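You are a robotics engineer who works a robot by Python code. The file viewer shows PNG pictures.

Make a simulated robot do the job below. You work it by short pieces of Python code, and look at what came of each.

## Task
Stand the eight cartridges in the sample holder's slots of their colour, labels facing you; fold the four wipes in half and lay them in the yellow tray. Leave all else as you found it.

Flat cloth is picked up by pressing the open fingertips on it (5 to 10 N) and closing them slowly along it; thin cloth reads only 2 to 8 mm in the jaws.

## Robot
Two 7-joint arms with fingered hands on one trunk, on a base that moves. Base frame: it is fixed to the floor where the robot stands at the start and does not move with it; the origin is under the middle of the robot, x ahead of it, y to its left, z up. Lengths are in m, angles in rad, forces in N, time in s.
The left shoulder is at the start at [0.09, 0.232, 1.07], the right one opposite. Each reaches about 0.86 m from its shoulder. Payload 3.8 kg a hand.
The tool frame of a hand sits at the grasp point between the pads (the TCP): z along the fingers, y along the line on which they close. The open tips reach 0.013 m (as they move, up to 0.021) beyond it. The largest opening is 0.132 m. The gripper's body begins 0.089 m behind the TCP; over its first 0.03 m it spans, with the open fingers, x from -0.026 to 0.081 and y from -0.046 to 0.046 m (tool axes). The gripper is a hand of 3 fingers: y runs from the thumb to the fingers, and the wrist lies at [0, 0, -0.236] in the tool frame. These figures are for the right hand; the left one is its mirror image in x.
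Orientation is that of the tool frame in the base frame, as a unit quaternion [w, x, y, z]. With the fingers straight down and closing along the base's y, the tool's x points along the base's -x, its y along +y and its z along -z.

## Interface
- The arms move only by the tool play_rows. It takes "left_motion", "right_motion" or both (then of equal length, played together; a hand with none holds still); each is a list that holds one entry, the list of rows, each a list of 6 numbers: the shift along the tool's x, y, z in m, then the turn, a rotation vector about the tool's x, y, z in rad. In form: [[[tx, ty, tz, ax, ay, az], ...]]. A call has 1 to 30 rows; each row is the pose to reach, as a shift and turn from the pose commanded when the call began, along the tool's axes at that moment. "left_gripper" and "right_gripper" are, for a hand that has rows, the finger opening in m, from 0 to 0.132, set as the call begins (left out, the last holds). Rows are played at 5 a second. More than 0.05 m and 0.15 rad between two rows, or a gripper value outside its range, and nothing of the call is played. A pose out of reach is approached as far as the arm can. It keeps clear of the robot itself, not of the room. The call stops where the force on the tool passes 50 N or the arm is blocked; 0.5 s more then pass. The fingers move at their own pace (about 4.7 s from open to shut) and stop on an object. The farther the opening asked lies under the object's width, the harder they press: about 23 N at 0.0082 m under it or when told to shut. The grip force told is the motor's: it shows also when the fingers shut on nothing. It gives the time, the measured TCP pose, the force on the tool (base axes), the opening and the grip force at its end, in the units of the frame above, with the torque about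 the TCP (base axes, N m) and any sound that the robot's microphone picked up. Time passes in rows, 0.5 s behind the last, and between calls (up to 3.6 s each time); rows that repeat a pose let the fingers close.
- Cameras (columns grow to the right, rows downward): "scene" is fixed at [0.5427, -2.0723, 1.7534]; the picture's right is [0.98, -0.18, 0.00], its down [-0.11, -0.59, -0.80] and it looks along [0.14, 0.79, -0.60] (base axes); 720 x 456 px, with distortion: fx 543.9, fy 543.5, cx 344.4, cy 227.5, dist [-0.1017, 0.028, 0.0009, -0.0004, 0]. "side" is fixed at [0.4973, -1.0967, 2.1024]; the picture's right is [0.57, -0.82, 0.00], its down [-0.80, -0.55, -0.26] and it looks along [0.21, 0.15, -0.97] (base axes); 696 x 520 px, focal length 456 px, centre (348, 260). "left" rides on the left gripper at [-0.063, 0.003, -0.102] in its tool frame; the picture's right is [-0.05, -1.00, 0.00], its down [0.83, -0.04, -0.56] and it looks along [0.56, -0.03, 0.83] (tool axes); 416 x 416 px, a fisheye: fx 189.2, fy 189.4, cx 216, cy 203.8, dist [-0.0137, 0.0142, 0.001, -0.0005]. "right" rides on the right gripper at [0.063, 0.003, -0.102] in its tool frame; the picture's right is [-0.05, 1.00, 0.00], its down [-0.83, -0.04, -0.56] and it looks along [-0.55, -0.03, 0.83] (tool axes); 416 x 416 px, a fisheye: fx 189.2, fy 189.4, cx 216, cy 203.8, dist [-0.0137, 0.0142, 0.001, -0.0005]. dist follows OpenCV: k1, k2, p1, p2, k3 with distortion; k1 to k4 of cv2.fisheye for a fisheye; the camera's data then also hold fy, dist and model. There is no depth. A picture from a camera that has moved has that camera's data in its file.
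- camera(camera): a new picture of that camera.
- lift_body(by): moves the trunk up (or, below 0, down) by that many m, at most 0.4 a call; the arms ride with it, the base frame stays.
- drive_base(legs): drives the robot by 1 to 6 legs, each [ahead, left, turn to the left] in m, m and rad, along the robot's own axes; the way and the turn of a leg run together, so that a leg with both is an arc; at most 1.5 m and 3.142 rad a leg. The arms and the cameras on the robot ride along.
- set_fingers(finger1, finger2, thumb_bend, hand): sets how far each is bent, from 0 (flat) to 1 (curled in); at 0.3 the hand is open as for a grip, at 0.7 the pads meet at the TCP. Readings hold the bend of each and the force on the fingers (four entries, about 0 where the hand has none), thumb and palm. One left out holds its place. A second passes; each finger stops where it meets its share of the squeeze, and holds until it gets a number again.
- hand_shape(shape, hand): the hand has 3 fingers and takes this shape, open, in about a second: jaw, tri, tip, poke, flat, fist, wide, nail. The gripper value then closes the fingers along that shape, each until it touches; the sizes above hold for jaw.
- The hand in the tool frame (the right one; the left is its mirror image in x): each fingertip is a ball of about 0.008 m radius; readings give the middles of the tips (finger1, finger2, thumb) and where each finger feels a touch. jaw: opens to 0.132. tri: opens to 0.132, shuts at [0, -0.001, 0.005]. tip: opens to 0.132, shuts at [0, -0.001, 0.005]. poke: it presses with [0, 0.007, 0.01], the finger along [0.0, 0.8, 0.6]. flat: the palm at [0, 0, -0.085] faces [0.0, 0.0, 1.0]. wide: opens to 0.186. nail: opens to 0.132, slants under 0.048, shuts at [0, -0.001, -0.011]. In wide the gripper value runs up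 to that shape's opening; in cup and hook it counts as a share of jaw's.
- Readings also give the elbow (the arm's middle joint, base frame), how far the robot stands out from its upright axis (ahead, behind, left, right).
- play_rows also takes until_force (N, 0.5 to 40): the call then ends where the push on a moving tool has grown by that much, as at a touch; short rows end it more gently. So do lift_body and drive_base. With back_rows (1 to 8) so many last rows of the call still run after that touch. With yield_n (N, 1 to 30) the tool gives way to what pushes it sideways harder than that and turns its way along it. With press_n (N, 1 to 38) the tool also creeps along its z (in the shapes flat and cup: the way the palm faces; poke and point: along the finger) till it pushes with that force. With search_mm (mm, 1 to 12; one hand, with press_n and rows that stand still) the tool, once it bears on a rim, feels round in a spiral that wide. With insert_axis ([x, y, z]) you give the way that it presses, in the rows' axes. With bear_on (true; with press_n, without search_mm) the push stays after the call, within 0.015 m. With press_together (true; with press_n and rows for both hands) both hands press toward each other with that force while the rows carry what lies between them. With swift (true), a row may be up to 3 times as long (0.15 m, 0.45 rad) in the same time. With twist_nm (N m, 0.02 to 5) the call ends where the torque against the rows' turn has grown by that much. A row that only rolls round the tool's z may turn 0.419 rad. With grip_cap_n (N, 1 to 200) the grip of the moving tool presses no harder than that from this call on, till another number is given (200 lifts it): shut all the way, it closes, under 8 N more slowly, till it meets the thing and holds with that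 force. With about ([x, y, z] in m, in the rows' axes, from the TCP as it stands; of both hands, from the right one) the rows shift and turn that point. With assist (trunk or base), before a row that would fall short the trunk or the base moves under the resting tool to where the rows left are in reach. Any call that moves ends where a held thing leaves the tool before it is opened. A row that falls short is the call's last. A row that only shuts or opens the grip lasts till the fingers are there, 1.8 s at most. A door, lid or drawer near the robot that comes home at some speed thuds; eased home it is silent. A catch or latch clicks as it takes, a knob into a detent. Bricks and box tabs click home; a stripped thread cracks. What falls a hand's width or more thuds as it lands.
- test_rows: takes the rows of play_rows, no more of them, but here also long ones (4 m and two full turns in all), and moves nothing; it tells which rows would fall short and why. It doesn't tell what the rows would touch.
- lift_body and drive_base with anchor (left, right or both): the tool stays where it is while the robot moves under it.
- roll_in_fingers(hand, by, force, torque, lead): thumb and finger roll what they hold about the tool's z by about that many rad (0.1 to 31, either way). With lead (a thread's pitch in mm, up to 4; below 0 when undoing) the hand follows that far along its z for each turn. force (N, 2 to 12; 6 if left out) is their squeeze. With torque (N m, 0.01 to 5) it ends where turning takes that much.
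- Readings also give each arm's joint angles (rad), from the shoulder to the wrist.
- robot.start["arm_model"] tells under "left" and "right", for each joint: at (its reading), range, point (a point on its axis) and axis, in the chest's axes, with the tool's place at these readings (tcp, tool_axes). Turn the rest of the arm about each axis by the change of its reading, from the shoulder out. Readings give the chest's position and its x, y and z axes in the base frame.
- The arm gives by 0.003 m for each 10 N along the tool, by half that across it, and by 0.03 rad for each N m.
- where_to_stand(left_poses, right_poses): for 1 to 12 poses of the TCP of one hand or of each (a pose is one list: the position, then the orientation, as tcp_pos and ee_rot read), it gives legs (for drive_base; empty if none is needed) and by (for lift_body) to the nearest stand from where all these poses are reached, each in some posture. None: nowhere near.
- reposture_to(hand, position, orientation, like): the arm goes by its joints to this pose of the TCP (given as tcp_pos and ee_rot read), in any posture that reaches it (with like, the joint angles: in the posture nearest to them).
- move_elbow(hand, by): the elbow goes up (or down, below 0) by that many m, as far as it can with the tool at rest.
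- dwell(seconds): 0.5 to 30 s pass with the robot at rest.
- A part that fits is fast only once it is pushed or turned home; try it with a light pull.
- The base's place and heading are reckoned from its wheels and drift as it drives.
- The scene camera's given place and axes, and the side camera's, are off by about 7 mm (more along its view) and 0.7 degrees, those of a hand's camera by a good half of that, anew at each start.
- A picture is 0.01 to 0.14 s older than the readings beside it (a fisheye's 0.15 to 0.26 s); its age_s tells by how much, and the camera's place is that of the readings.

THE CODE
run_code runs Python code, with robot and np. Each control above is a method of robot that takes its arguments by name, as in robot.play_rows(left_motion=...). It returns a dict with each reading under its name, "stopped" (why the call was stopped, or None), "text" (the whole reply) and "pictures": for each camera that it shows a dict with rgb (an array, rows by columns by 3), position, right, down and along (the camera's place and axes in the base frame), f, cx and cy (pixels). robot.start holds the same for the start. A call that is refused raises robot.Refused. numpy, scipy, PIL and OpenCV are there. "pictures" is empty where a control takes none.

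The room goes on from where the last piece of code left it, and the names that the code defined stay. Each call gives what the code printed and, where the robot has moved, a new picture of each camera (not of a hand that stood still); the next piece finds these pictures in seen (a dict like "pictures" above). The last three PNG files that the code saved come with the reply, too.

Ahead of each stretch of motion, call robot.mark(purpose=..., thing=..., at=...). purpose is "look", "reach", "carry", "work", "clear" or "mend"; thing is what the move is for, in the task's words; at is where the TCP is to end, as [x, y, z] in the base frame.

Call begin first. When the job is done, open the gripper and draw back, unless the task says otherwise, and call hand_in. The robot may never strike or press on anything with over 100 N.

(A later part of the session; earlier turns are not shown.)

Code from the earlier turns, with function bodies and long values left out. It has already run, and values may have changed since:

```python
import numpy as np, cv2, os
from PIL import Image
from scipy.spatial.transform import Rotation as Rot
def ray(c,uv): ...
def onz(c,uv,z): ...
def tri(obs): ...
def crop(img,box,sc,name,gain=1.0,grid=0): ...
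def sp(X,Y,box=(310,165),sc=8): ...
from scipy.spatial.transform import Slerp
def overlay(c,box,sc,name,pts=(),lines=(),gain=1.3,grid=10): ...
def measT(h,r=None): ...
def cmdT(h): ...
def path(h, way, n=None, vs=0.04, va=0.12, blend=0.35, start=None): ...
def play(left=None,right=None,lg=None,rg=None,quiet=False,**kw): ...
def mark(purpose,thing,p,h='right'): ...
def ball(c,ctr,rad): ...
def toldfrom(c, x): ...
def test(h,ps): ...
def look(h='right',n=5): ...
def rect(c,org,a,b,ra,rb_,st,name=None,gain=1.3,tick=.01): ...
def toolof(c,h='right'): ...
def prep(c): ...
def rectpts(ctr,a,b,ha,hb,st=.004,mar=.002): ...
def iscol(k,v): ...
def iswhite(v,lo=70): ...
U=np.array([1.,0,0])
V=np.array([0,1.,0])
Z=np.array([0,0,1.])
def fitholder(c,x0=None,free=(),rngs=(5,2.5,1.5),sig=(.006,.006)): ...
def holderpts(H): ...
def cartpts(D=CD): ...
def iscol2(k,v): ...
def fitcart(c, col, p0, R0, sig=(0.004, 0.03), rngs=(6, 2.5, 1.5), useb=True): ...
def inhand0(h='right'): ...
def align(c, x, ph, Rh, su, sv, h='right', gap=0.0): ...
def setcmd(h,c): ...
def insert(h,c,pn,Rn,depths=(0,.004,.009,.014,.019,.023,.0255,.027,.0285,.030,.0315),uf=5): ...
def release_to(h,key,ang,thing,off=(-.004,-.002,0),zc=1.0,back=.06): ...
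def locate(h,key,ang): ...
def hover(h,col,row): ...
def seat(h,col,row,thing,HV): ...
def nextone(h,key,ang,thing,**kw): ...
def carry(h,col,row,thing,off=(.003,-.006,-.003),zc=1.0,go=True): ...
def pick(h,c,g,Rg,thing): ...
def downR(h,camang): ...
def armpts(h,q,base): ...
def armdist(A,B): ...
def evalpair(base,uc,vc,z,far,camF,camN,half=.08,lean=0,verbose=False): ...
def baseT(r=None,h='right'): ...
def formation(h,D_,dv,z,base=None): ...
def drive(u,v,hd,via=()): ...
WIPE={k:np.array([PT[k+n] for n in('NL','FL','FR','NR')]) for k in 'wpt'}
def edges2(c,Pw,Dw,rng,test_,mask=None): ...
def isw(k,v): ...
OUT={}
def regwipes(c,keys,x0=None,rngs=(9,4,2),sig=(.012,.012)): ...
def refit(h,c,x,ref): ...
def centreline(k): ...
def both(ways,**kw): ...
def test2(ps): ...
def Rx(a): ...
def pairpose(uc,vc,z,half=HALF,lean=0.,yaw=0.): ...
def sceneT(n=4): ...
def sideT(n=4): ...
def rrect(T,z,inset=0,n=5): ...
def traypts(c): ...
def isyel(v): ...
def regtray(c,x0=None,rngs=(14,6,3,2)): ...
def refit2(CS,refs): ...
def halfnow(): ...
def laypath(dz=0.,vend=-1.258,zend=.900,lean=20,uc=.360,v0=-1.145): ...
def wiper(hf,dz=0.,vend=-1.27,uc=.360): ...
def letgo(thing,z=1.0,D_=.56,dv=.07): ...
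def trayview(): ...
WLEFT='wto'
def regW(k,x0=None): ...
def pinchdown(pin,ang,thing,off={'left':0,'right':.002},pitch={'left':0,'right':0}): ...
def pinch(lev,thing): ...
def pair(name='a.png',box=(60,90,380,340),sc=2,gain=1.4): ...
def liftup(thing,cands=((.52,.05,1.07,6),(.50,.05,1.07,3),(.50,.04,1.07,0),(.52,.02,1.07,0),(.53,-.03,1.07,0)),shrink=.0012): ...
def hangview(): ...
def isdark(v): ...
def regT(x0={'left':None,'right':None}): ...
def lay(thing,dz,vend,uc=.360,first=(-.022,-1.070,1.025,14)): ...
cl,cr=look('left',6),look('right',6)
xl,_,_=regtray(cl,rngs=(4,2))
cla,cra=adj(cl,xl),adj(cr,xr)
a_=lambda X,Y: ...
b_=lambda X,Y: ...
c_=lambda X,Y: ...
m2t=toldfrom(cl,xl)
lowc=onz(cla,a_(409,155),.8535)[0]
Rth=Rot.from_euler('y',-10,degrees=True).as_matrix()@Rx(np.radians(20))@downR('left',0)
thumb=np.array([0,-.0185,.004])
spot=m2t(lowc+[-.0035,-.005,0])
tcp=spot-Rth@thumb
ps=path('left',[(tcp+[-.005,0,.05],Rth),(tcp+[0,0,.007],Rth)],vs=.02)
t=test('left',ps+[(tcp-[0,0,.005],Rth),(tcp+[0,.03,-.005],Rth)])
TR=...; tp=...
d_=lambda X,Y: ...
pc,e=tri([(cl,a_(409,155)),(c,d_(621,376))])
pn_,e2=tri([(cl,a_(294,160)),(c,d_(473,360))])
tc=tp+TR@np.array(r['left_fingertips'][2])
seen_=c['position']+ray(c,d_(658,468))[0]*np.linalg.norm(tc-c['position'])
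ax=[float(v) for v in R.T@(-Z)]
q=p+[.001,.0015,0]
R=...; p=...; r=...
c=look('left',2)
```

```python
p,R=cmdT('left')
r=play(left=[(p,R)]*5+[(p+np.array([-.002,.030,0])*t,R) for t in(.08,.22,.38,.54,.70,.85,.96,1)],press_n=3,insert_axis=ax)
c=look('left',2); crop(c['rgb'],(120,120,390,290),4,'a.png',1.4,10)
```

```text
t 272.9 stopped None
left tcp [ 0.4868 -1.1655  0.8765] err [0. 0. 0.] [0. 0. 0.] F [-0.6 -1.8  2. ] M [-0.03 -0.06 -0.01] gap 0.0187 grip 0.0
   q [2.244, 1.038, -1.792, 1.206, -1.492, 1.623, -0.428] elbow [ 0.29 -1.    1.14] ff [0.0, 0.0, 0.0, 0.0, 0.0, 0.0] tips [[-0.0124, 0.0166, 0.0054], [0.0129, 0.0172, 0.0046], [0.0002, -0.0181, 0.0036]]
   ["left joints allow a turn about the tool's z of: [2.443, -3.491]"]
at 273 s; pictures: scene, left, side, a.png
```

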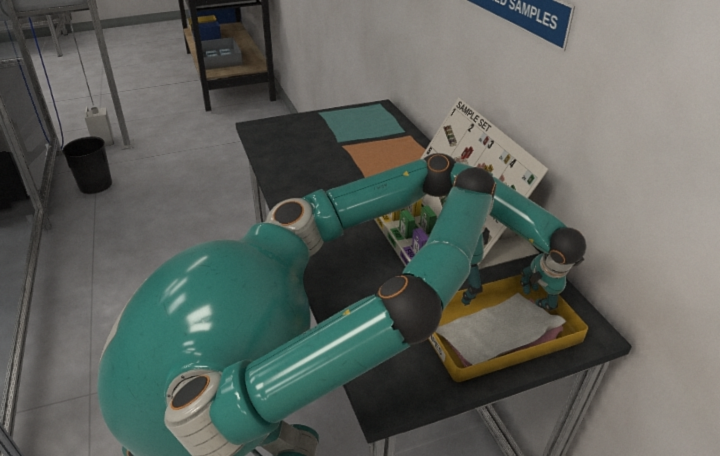

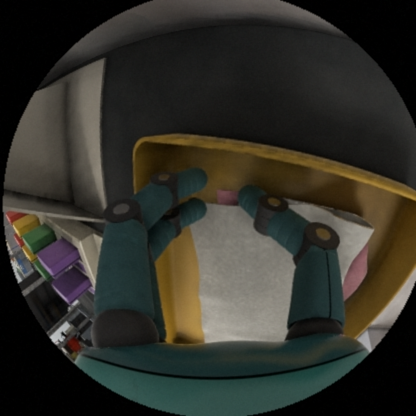

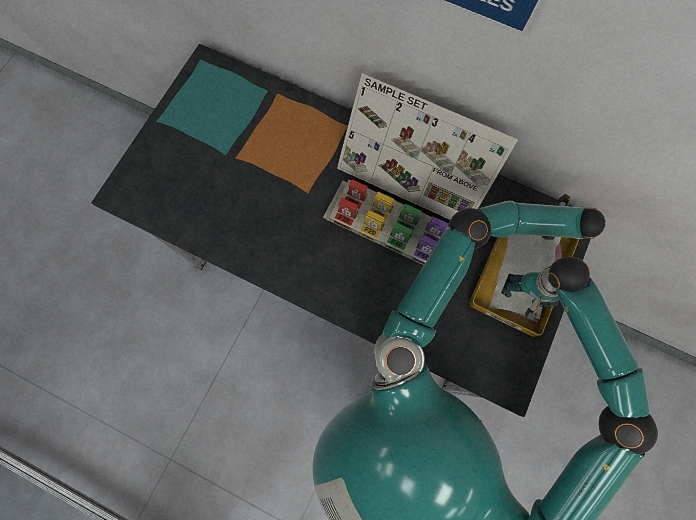

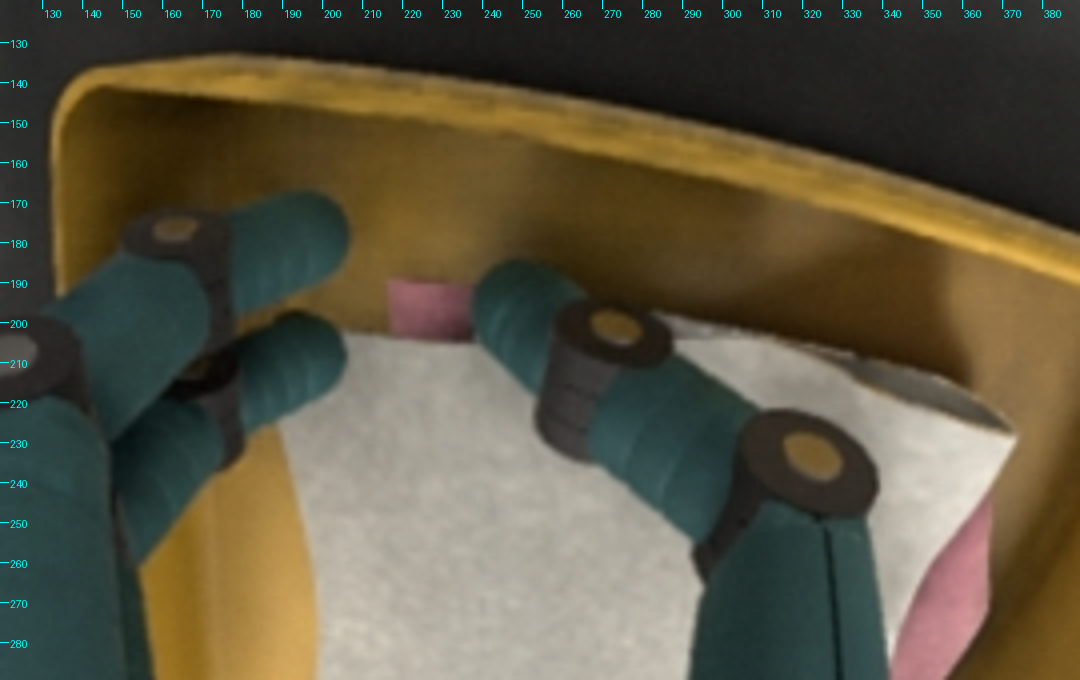

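```python
print('top edge',onz(c,[sp(345,333,(120,120),4),sp(283,432,(120,120),4),sp(315,570,(120,120),4),sp(388,280,(120,120),4)],.855))
Rth=Rot.from_euler('y',-20,degrees=True).as_matrix()@Rx(np.radians(8))@downR('left',-100)
spot=np.array([.459,-1.144,.855+.008]); tcp=spot-Rth@thumb
print(tcp,[(tcp+Rth@np.array(q_)).round(3) for q_ in([-.012,.018,.005],[.012,.018,.005],[-.012,.04,-.025],[.012,.04,-.025])])
p,R=cmdT('left'); sl=Slerp([0,1],Rot.from_matrix([R,Rth]))
ps=path('left',[(p+[-.003,-.002,.035],R),(np.array([.475,-1.165,.93]),sl(.55).as_matrix()),(tcp+[0,-.003,.04],Rth),(tcp+[0,0,.006],Rth)],vs=.02,va=.13)
t=test('left',ps+[(tcp-[0,0,.005],Rth),(tcp+[.006,-.025,-.005],Rth)])
if 'every row' in t['text']:
    mark('mend','white wipe',tcp,'left'); r=play(left=ps)
    c=look('left',3); tp,TR=toolof(c,'left')
    overlay(c,(110,90,330,300),4.5,'a.png',[],[ball(c,tp+TR@np.array(t_),.008) for t_ in r['left_fingertips']],gain=1.4)
```

```text
top edge [[ 0.4727 -1.1507  0.855 ]
 [ 0.446  -1.1386  0.855 ]
 [ 0.4098 -1.1487  0.855 ]
 [ 0.4855 -1.1581  0.855 ]]
[ 0.4749 -1.1477  0.8725] [array([ 0.492, -1.162,  0.871]), array([ 0.495, -1.138,  0.876]), array([ 0.502, -1.17 ,  0.906]), array([ 0.505, -1.146,  0.911])]
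every row is in reach
left fingertips at the last pose, as now bent (base frame): [[1.125, -1.289, 0.868], [1.126, -1.266, 0.873], [1.091, -1.276, 0.86]]
t 277.0 stopped None
left tcp [ 0.4749 -1.1478  0.8774] err [ 0.     -0.     -0.0011] [ 0.005 -0.001 -0.003] F [ 0.2 -0.2 -0.4] M [0.05 0.   0.03] gap 0.0202 grip 0.0
   q [2.271, 1.309, -1.777, 1.635, -1.646, 1.403, -1.965] elbow [ 0.28 -0.91  1.15] ff [0.0, 0.0, 0.0, 0.1, 0.0, 0.1] tips [[-0.0124, 0.0166, 0.0054], [0.0129, 0.0172, 0.0046], [0.0002, -0.0181, 0.0036]]
   ["left joints allow a turn about the tool's z of: [1.047, -4.887]"]
at 277 s; pictures: scene, left, side, a.png
```

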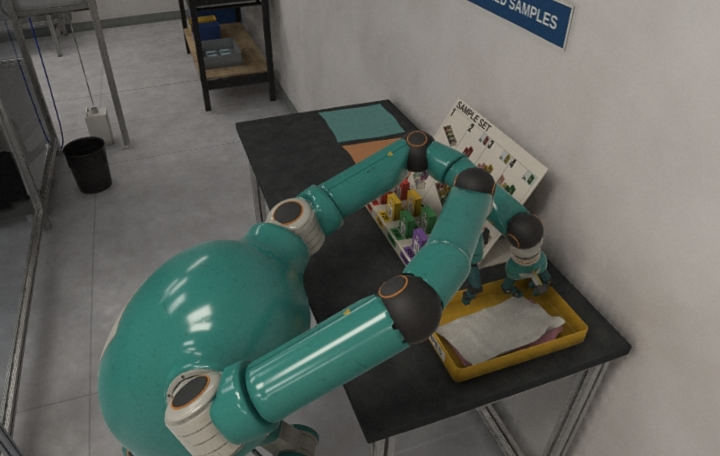

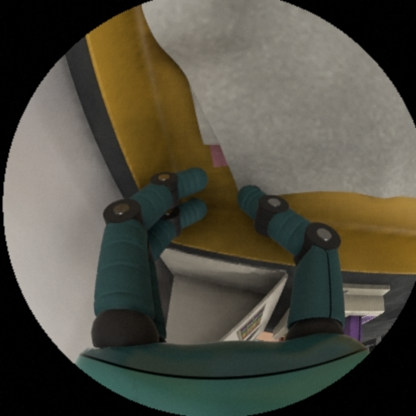

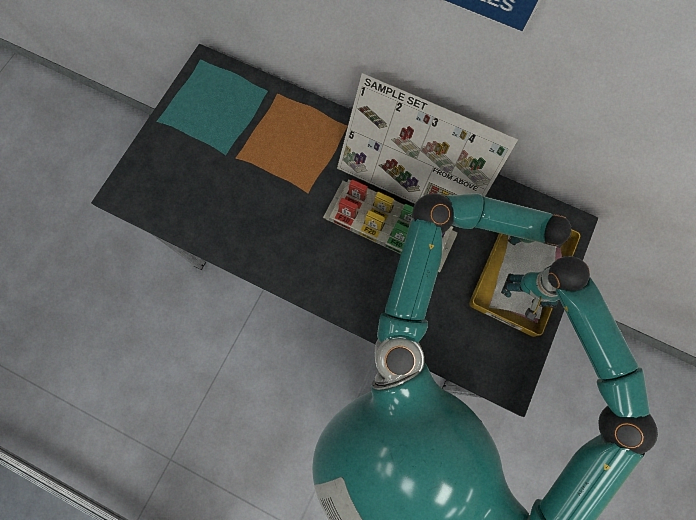

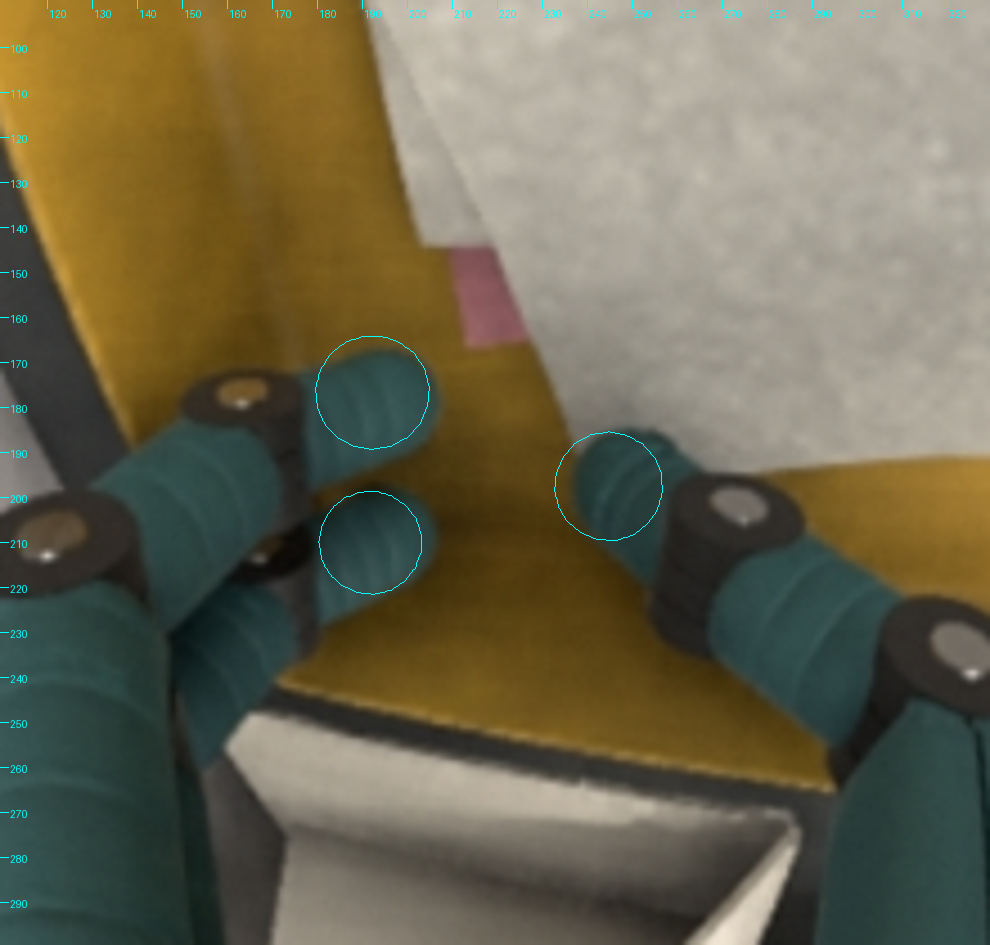

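```python
import inspect
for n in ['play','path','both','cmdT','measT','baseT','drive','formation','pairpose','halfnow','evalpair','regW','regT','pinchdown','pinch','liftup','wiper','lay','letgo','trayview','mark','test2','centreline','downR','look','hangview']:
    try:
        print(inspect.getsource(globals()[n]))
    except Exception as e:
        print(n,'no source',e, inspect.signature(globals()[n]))
print(cmdT('left'),measT('left'),baseT())
print(WIPE,OUT,WLEFT)
```

```text
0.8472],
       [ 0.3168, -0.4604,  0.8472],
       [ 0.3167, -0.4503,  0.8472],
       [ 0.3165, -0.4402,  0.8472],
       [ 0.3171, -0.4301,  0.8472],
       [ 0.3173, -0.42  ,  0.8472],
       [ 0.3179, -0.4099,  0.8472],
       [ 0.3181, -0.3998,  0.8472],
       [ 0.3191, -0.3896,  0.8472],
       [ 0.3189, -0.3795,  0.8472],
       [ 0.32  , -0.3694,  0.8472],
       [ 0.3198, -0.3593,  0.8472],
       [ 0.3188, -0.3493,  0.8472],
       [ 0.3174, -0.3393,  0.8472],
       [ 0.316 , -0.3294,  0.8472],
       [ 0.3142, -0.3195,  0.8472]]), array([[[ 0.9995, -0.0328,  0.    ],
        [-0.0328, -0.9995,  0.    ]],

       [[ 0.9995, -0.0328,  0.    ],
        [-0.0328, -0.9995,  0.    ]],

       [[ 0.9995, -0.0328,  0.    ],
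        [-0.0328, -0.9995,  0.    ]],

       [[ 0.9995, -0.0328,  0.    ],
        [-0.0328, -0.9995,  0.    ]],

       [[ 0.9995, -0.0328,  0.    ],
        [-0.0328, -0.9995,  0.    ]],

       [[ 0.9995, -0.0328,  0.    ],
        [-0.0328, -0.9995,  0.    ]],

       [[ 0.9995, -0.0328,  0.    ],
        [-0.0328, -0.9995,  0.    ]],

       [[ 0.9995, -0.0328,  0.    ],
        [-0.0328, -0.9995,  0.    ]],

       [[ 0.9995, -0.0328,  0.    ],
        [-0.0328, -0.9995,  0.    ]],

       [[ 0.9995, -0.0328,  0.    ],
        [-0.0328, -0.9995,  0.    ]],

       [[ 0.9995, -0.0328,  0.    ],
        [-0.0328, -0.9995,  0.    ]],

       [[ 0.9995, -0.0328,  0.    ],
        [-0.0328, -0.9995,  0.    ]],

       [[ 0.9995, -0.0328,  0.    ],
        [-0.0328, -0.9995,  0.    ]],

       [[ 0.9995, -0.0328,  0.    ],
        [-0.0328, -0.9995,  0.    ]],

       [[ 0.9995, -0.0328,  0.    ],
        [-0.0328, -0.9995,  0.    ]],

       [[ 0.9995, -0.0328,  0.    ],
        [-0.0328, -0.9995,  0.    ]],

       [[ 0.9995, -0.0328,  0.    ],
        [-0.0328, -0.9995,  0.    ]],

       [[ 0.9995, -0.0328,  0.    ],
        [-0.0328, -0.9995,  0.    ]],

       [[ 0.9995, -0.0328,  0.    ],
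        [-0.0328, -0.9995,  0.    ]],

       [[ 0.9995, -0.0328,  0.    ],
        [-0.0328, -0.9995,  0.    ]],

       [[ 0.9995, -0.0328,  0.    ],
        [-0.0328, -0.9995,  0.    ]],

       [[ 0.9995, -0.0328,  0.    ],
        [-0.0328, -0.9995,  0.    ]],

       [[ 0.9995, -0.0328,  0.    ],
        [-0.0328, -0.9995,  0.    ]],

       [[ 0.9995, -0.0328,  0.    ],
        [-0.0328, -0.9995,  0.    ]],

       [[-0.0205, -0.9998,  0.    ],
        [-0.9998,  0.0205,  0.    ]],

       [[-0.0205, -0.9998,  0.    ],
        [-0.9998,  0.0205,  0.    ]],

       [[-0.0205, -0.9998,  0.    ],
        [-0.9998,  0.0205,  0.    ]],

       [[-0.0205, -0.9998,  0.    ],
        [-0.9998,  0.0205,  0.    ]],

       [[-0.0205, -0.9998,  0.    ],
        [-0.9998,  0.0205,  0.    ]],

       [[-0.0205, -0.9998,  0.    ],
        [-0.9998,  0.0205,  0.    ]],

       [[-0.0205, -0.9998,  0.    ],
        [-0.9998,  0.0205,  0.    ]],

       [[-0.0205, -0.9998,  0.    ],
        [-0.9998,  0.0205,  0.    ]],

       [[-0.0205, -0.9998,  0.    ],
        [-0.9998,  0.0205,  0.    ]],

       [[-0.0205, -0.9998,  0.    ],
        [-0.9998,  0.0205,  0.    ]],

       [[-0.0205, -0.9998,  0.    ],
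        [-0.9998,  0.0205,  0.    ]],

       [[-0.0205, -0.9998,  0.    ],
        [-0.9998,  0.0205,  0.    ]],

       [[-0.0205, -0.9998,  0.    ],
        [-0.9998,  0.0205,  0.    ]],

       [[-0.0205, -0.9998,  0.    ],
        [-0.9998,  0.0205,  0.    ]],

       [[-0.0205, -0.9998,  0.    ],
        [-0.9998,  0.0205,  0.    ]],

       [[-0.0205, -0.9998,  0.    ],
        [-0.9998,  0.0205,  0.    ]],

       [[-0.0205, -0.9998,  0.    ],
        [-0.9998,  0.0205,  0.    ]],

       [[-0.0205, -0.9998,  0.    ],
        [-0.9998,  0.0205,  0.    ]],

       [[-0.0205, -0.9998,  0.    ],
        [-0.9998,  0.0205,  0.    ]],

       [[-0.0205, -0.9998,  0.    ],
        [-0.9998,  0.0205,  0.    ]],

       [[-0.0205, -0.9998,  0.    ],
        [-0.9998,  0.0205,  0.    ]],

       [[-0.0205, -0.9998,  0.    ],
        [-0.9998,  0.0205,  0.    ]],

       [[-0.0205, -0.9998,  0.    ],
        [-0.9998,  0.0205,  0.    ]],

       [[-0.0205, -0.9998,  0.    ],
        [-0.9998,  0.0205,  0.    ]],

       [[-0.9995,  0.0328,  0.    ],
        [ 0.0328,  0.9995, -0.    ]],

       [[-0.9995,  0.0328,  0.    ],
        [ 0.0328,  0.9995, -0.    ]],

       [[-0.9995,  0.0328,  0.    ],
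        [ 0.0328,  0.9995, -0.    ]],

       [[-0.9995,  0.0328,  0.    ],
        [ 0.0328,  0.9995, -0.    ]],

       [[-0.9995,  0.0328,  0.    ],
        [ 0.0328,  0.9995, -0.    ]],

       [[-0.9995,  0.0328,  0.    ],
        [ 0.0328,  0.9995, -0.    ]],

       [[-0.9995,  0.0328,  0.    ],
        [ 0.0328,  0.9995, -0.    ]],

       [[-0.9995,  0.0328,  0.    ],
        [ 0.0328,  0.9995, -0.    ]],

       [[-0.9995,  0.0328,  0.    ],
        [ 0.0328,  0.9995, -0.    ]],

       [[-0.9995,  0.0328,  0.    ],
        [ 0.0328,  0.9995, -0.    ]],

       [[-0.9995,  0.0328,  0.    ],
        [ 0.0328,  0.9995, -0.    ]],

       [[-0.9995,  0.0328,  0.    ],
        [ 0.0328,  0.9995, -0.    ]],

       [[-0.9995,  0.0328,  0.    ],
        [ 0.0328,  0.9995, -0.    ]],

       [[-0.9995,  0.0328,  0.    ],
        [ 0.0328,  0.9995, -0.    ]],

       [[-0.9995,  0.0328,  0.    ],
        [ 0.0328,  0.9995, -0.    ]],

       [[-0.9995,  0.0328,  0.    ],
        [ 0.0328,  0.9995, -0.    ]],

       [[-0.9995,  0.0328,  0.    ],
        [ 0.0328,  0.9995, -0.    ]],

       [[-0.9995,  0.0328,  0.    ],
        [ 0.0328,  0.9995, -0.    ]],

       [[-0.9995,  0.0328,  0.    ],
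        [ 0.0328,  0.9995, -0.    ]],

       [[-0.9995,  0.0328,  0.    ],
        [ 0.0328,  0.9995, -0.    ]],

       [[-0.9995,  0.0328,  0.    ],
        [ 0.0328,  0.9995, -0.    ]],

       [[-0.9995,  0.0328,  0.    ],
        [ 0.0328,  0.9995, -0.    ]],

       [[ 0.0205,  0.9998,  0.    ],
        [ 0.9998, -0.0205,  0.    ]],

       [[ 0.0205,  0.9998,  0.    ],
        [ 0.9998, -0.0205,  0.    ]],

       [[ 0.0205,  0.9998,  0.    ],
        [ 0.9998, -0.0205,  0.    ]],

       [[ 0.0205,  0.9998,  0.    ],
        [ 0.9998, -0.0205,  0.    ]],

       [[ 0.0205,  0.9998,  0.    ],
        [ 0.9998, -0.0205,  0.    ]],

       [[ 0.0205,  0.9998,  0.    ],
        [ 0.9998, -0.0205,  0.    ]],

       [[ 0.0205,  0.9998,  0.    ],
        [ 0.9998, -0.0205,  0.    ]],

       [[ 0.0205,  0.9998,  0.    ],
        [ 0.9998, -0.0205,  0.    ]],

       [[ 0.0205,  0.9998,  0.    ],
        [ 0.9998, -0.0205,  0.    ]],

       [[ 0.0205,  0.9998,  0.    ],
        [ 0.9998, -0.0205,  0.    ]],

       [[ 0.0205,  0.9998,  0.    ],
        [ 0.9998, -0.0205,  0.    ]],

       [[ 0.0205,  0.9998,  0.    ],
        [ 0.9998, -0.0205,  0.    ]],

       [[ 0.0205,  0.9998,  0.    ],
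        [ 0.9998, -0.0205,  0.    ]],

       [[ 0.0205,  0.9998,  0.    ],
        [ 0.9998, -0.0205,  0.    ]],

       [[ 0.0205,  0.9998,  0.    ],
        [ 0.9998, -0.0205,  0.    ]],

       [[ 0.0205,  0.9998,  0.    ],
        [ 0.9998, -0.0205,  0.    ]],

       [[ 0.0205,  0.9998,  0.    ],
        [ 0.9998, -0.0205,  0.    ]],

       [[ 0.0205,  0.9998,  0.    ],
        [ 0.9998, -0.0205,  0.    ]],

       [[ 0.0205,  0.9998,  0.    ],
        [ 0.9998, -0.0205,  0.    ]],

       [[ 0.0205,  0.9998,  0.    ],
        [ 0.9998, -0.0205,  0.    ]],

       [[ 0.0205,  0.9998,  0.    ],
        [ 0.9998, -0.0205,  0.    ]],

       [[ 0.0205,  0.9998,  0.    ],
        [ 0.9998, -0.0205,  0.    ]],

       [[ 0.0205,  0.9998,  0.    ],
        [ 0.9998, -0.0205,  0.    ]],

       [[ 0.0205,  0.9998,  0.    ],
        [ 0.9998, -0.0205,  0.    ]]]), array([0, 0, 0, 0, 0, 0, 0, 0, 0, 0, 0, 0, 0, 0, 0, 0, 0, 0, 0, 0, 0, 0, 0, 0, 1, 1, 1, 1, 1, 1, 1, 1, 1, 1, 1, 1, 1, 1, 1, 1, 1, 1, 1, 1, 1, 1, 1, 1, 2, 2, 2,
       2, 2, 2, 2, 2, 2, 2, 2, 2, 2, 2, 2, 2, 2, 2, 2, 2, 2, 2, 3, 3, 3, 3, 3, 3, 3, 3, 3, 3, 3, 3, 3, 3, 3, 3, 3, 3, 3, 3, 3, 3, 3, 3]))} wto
at 277 s; pictures: none, as the robot has not moved
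```

```python
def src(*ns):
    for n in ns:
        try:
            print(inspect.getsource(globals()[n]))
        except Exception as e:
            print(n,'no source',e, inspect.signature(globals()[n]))
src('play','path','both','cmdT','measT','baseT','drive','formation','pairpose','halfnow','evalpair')
print(cmdT('left'),measT('left'),baseT())
```

```text
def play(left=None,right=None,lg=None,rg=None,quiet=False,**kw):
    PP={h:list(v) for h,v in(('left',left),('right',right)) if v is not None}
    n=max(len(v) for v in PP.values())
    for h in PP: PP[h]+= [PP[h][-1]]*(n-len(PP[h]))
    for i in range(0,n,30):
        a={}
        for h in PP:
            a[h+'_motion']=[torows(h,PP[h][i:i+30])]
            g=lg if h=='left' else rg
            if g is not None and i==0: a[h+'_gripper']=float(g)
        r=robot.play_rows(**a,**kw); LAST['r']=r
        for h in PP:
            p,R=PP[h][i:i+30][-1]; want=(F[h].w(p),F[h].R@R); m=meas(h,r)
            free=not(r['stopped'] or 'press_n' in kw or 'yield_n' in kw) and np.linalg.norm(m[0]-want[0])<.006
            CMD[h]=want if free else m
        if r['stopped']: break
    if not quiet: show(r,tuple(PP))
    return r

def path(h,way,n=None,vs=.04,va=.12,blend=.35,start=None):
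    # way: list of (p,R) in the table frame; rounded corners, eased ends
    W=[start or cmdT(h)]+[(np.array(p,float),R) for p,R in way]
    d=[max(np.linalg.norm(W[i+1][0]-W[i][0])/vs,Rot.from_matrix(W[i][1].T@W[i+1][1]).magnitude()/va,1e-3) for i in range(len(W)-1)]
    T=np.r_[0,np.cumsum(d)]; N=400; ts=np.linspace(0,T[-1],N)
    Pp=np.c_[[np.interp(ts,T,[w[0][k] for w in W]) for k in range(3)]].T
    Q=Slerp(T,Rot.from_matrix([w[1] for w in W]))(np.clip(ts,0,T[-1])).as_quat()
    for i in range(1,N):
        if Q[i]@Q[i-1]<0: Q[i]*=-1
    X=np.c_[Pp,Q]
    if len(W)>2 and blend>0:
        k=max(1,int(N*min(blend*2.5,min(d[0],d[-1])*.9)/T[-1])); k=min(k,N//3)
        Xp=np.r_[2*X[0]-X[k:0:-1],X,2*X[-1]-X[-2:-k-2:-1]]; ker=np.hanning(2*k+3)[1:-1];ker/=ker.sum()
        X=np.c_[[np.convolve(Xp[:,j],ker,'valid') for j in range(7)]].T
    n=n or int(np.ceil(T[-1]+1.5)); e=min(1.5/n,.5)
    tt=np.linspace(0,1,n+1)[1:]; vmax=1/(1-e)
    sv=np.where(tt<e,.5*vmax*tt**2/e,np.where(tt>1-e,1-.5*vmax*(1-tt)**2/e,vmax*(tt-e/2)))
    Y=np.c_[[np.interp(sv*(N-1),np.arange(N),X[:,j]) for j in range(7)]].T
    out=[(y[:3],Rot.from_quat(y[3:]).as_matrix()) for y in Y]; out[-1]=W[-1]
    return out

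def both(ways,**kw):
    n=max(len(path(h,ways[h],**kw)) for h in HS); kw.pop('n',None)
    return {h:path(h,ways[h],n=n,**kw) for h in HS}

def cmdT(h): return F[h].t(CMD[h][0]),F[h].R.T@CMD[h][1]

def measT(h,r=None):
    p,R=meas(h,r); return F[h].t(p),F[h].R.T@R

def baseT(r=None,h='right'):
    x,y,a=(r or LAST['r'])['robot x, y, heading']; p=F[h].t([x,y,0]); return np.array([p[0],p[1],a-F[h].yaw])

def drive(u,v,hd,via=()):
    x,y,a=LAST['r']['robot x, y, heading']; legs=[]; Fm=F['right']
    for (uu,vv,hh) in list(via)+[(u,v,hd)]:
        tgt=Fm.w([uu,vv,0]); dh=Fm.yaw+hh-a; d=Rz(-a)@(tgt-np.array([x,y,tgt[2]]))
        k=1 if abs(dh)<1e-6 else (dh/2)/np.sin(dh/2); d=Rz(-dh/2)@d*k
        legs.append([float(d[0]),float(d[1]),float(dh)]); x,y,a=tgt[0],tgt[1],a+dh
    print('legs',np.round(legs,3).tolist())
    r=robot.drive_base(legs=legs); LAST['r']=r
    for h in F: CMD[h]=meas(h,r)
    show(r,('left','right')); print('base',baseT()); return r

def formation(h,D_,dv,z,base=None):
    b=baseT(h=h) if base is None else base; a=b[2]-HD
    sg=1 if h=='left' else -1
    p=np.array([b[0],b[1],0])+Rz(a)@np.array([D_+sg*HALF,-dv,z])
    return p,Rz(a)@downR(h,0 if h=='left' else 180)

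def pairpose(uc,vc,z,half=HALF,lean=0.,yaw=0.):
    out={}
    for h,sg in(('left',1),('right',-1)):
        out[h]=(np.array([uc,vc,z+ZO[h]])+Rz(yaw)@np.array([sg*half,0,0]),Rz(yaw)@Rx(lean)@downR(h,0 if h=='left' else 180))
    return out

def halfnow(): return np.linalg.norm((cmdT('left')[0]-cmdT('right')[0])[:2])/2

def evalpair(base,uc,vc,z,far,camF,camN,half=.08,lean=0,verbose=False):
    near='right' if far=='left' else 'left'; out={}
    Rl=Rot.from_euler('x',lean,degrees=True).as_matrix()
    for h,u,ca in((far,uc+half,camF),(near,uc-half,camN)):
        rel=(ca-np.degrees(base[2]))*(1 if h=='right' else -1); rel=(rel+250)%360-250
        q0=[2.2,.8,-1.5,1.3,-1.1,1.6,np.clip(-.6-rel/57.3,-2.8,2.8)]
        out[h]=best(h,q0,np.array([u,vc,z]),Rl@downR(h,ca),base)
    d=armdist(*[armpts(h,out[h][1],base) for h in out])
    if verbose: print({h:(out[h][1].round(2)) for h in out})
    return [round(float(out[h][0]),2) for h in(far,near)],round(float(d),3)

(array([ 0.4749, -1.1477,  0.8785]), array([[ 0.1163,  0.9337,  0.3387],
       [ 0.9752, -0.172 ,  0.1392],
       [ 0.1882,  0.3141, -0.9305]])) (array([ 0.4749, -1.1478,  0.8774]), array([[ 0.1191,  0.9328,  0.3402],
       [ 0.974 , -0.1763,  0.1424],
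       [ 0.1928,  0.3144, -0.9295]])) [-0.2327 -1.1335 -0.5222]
at 277 s; pictures: none, as the robot has not moved
```

```python
cl=look('left',2); cs=sideT(2); cS=sceneT(2)
Image.fromarray(cl['rgb']).resize((832,832),Image.LANCZOS).save('a.png')
rect(cs,[0,0,.857],-V,-U,(1.09,1.34),(-.54,-.18),.0005,'b.png',1.3,.02)
Image.fromarray(cS['rgb']).resize((1440,912),Image.LANCZOS).save('c.png')
```

```text
at 277 s; pictures: a.png, b.png, c.png
```

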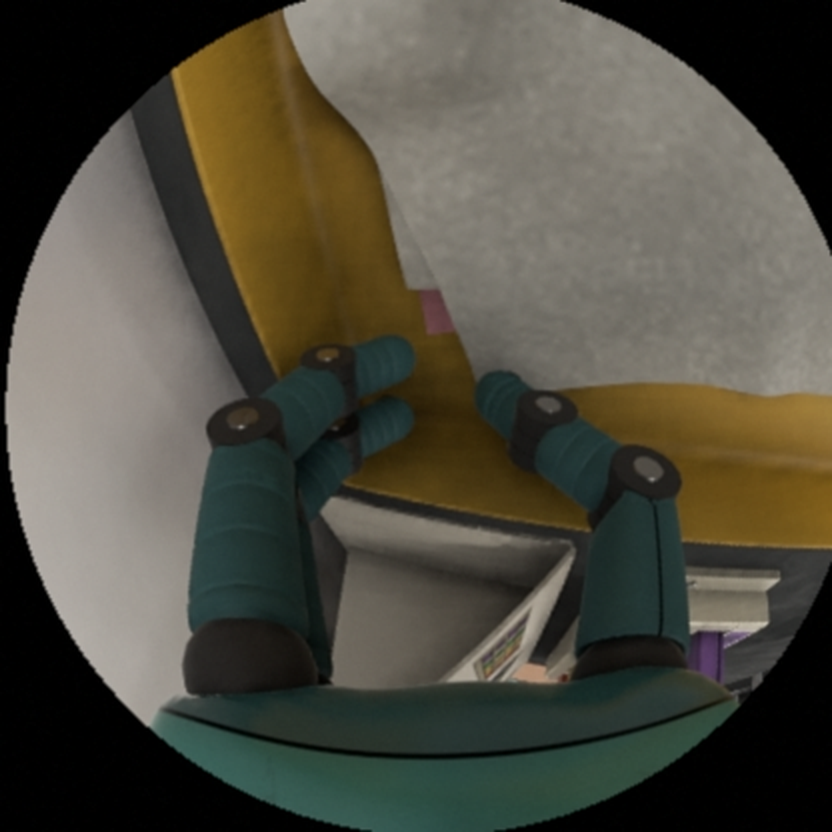

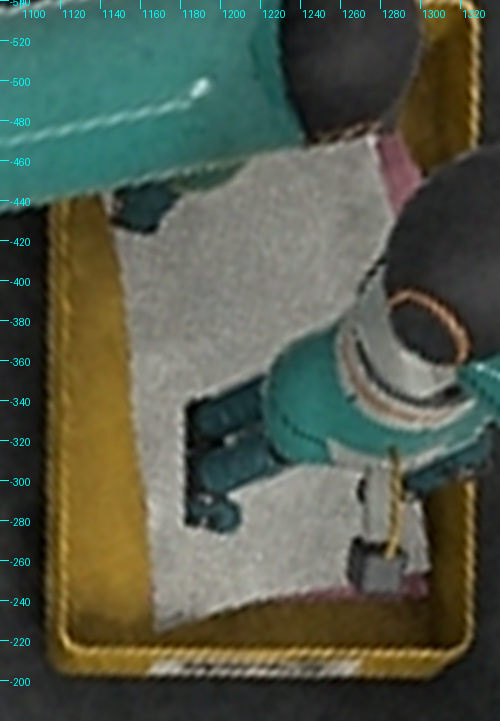

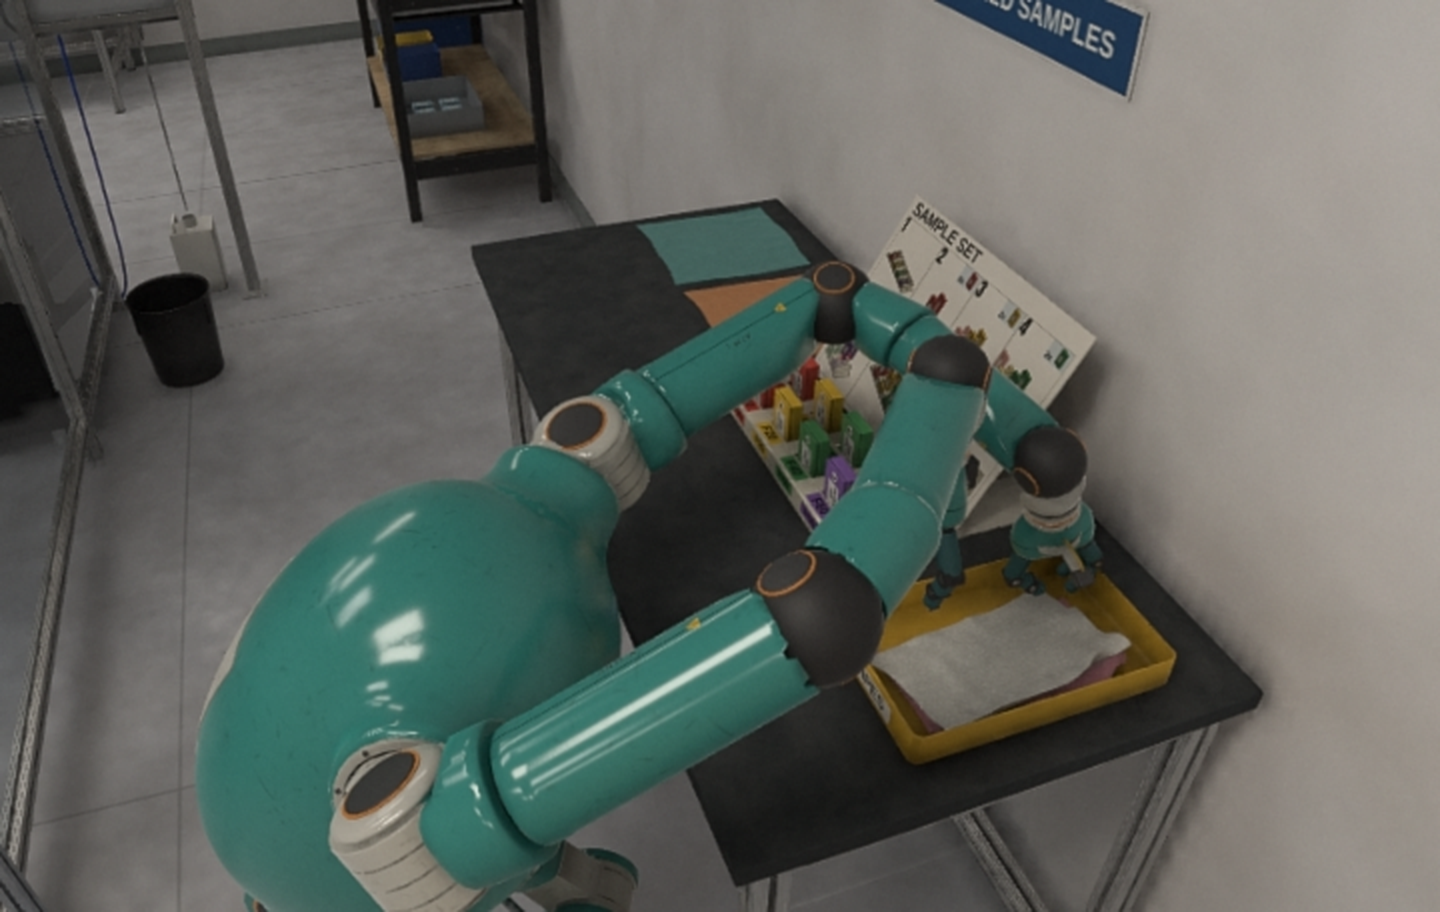

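```python
p,R=cmdT('left'); ax=[float(v) for v in R.T@(-Z)]
mark('mend','white wipe',p+[.006,-.023,-.005],'left')
p1=p+[0,0,-.004]
rows=[(p+[0,0,-.002],R),(p1,R)]+[(p1,R)]*5
st=[(p1+np.array([.006,-.023,0])*s,R) for s in (.08,.22,.4,.6,.78,.92,1)]
r=play(left=rows+st,press_n=3,insert_axis=ax)
cl=look('left',1)
Image.fromarray(cl['rgb']).resize((832,832),Image.LANCZOS).save('a.png')
```

```text
t 280.3 stopped None
left tcp [ 0.4807 -1.1698  0.8764] err [0. 0. 0.] [0. 0. 0.] F [-0.3  1.   1.3] M [-0.03  0.03 -0.02] gap 0.0209 grip 0.1
   q [2.257, 1.237, -1.761, 1.559, -1.637, 1.408, -1.974] elbow [ 0.28 -0.93  1.15] ff [0.0, 0.0, 0.1, 0.0, 0.1, 0.0] tips [[-0.0124, 0.0166, 0.0054], [0.0129, 0.0172, 0.0046], [0.0005, -0.0199, 0.0046]]
   ["left joints allow a turn about the tool's z of: [1.047, -4.887]"]
at 281 s; pictures: scene, left, side, a.png
```

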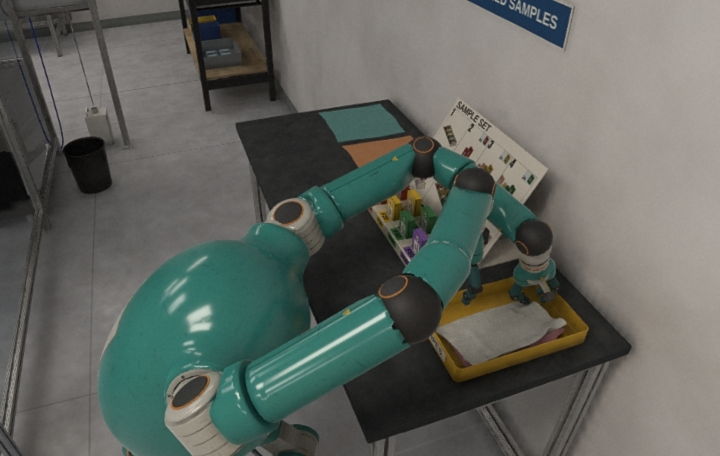

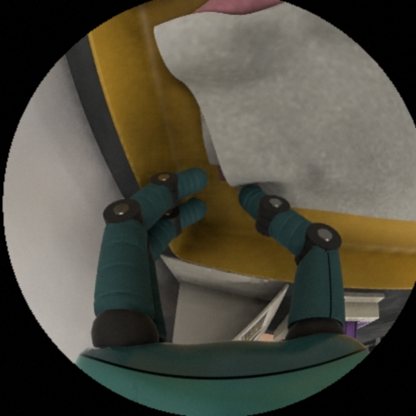

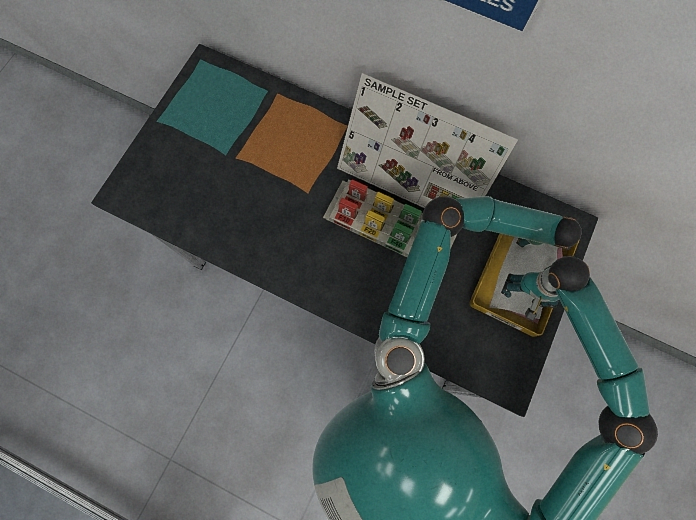

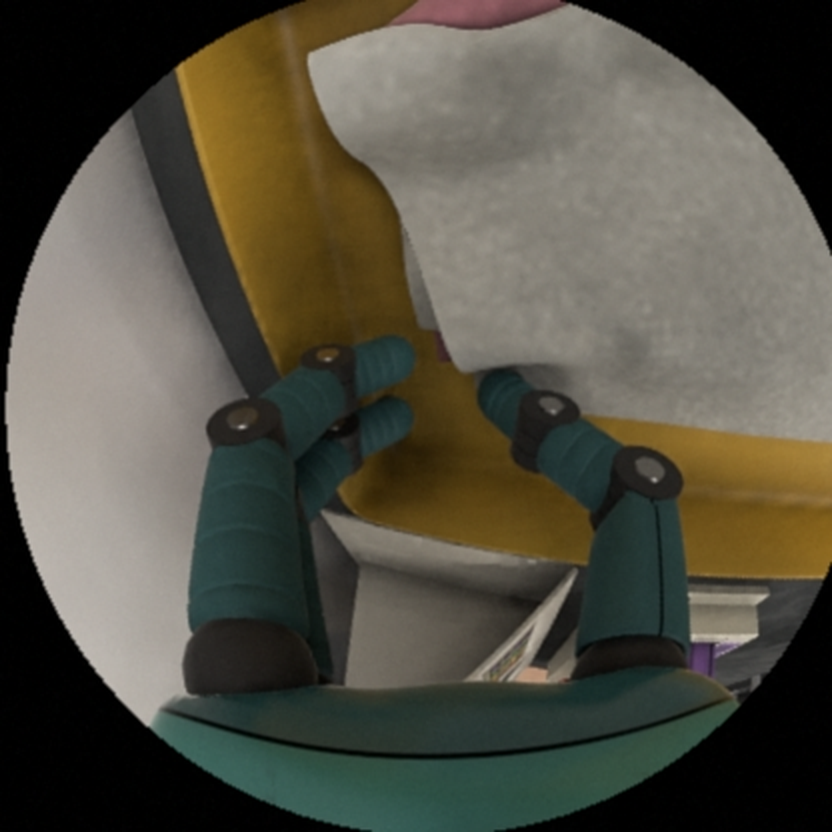

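```python
cl=look('left',3); cS=sceneT(3); cr=look('right',3)
crop(cl['rgb'],(170,110,330,240),6,'a.png',1.5)
crop(cS['rgb'],(430,265,600,385),6,'b.png',1.5)
crop(cr['rgb'],(100,100,360,330),4,'c.png',1.5)
print(measT('left'))
```

```text
(array([ 0.4807, -1.1698,  0.8764]), array([[ 0.1193,  0.9341,  0.3364],
       [ 0.9737, -0.1763,  0.1444],
       [ 0.1942,  0.3104, -0.9306]]))
at 281 s; pictures: a.png, b.png, c.png
```

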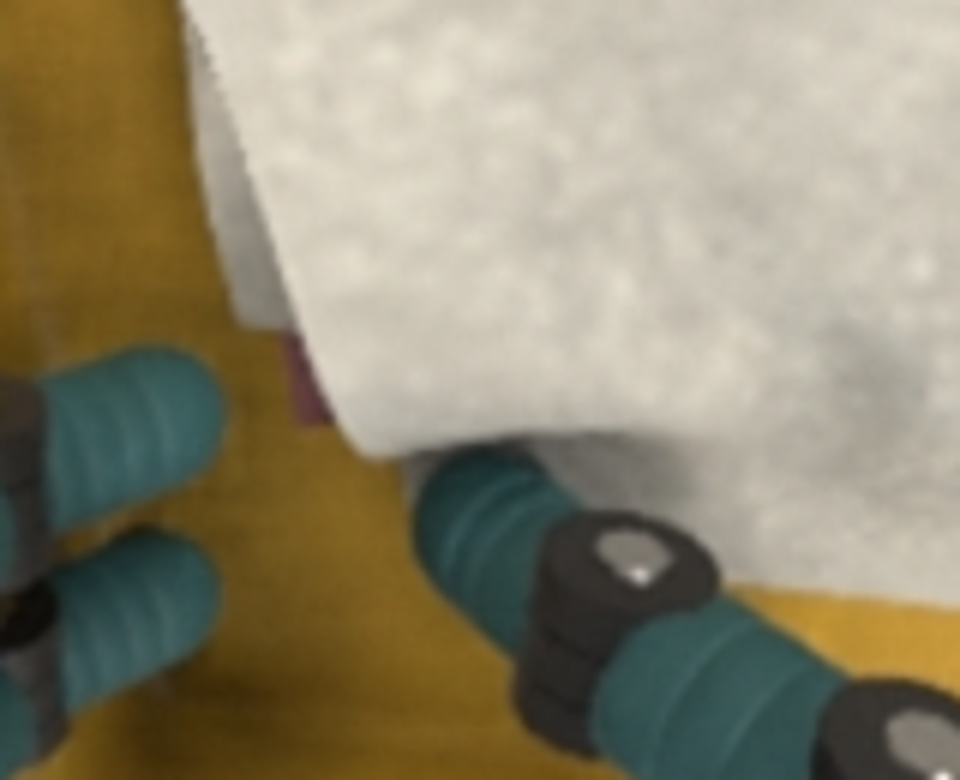

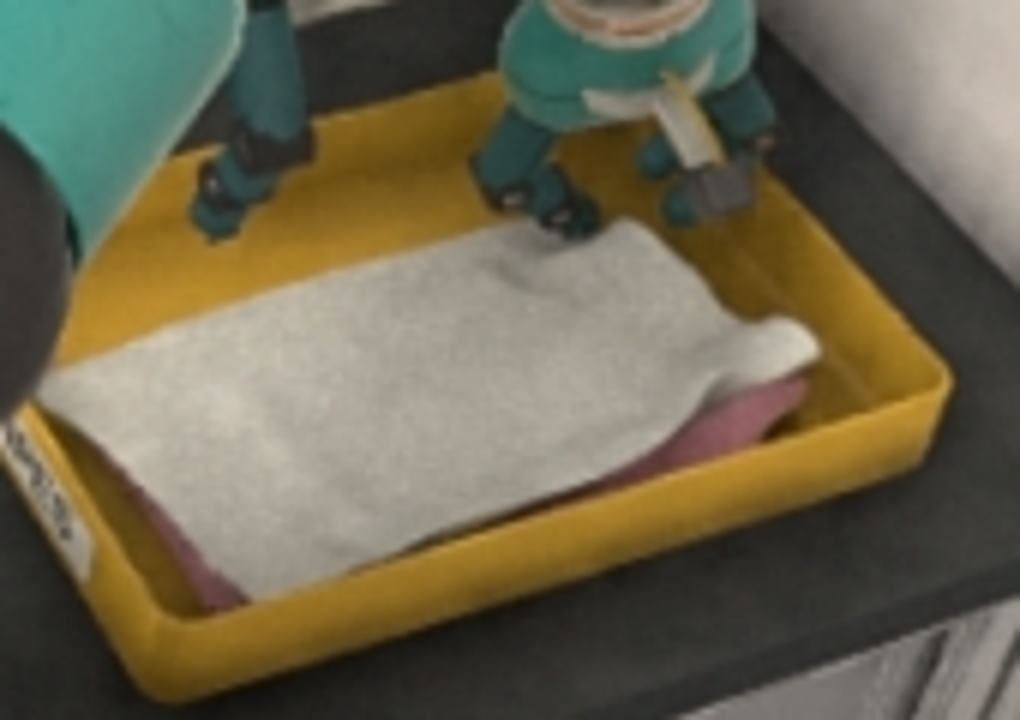

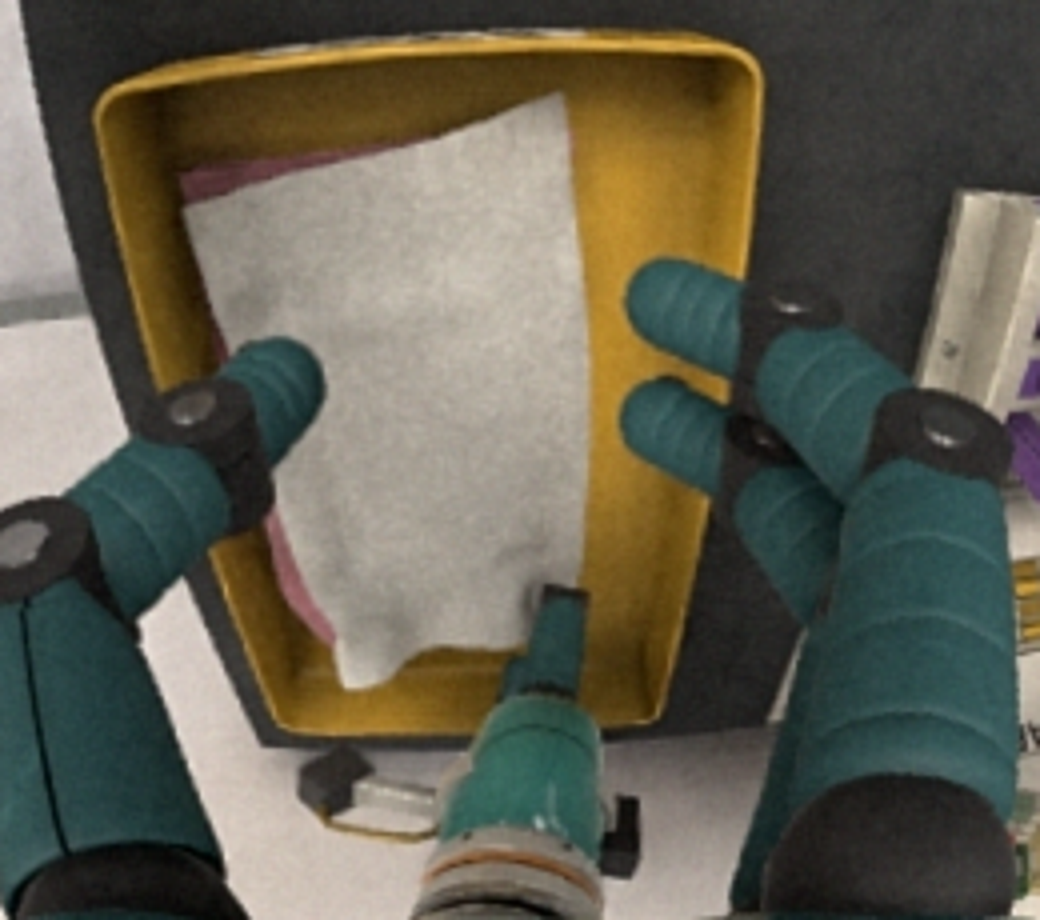

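```python
p,R=cmdT('left'); fp=formation('left',.56,.07,1.004,baseT())
ps=path('left',[(p+[0,0,.03],R),(p+[-.025,-.012,.085],R),fp],vs=.03,va=.13)
print(len(ps))
ok=test('left',ps)
print(ok)
```

```text
19
every row is in reach
left fingertips at the last pose, as now bent (base frame): [[1.053, -1.298, 1.001], [1.029, -1.3, 1.001], [1.046, -1.336, 1.002]]
{'stopped': None, 'text': 'every row is in reach\nleft fingertips at the last pose, as now bent (base frame): [[1.053, -1.298, 1.001], [1.029, -1.3, 1.001], [1.046, -1.336, 1.002]]', 'every row is in reach': '', 'left fingertips at the last pose, as now bent (base frame)': [[1.053, -1.298, 1.001], [1.029, -1.3, 1.001], [1.046, -1.336, 1.002]], 'pictures': {}}
at 281 s; pictures: scene, side
```

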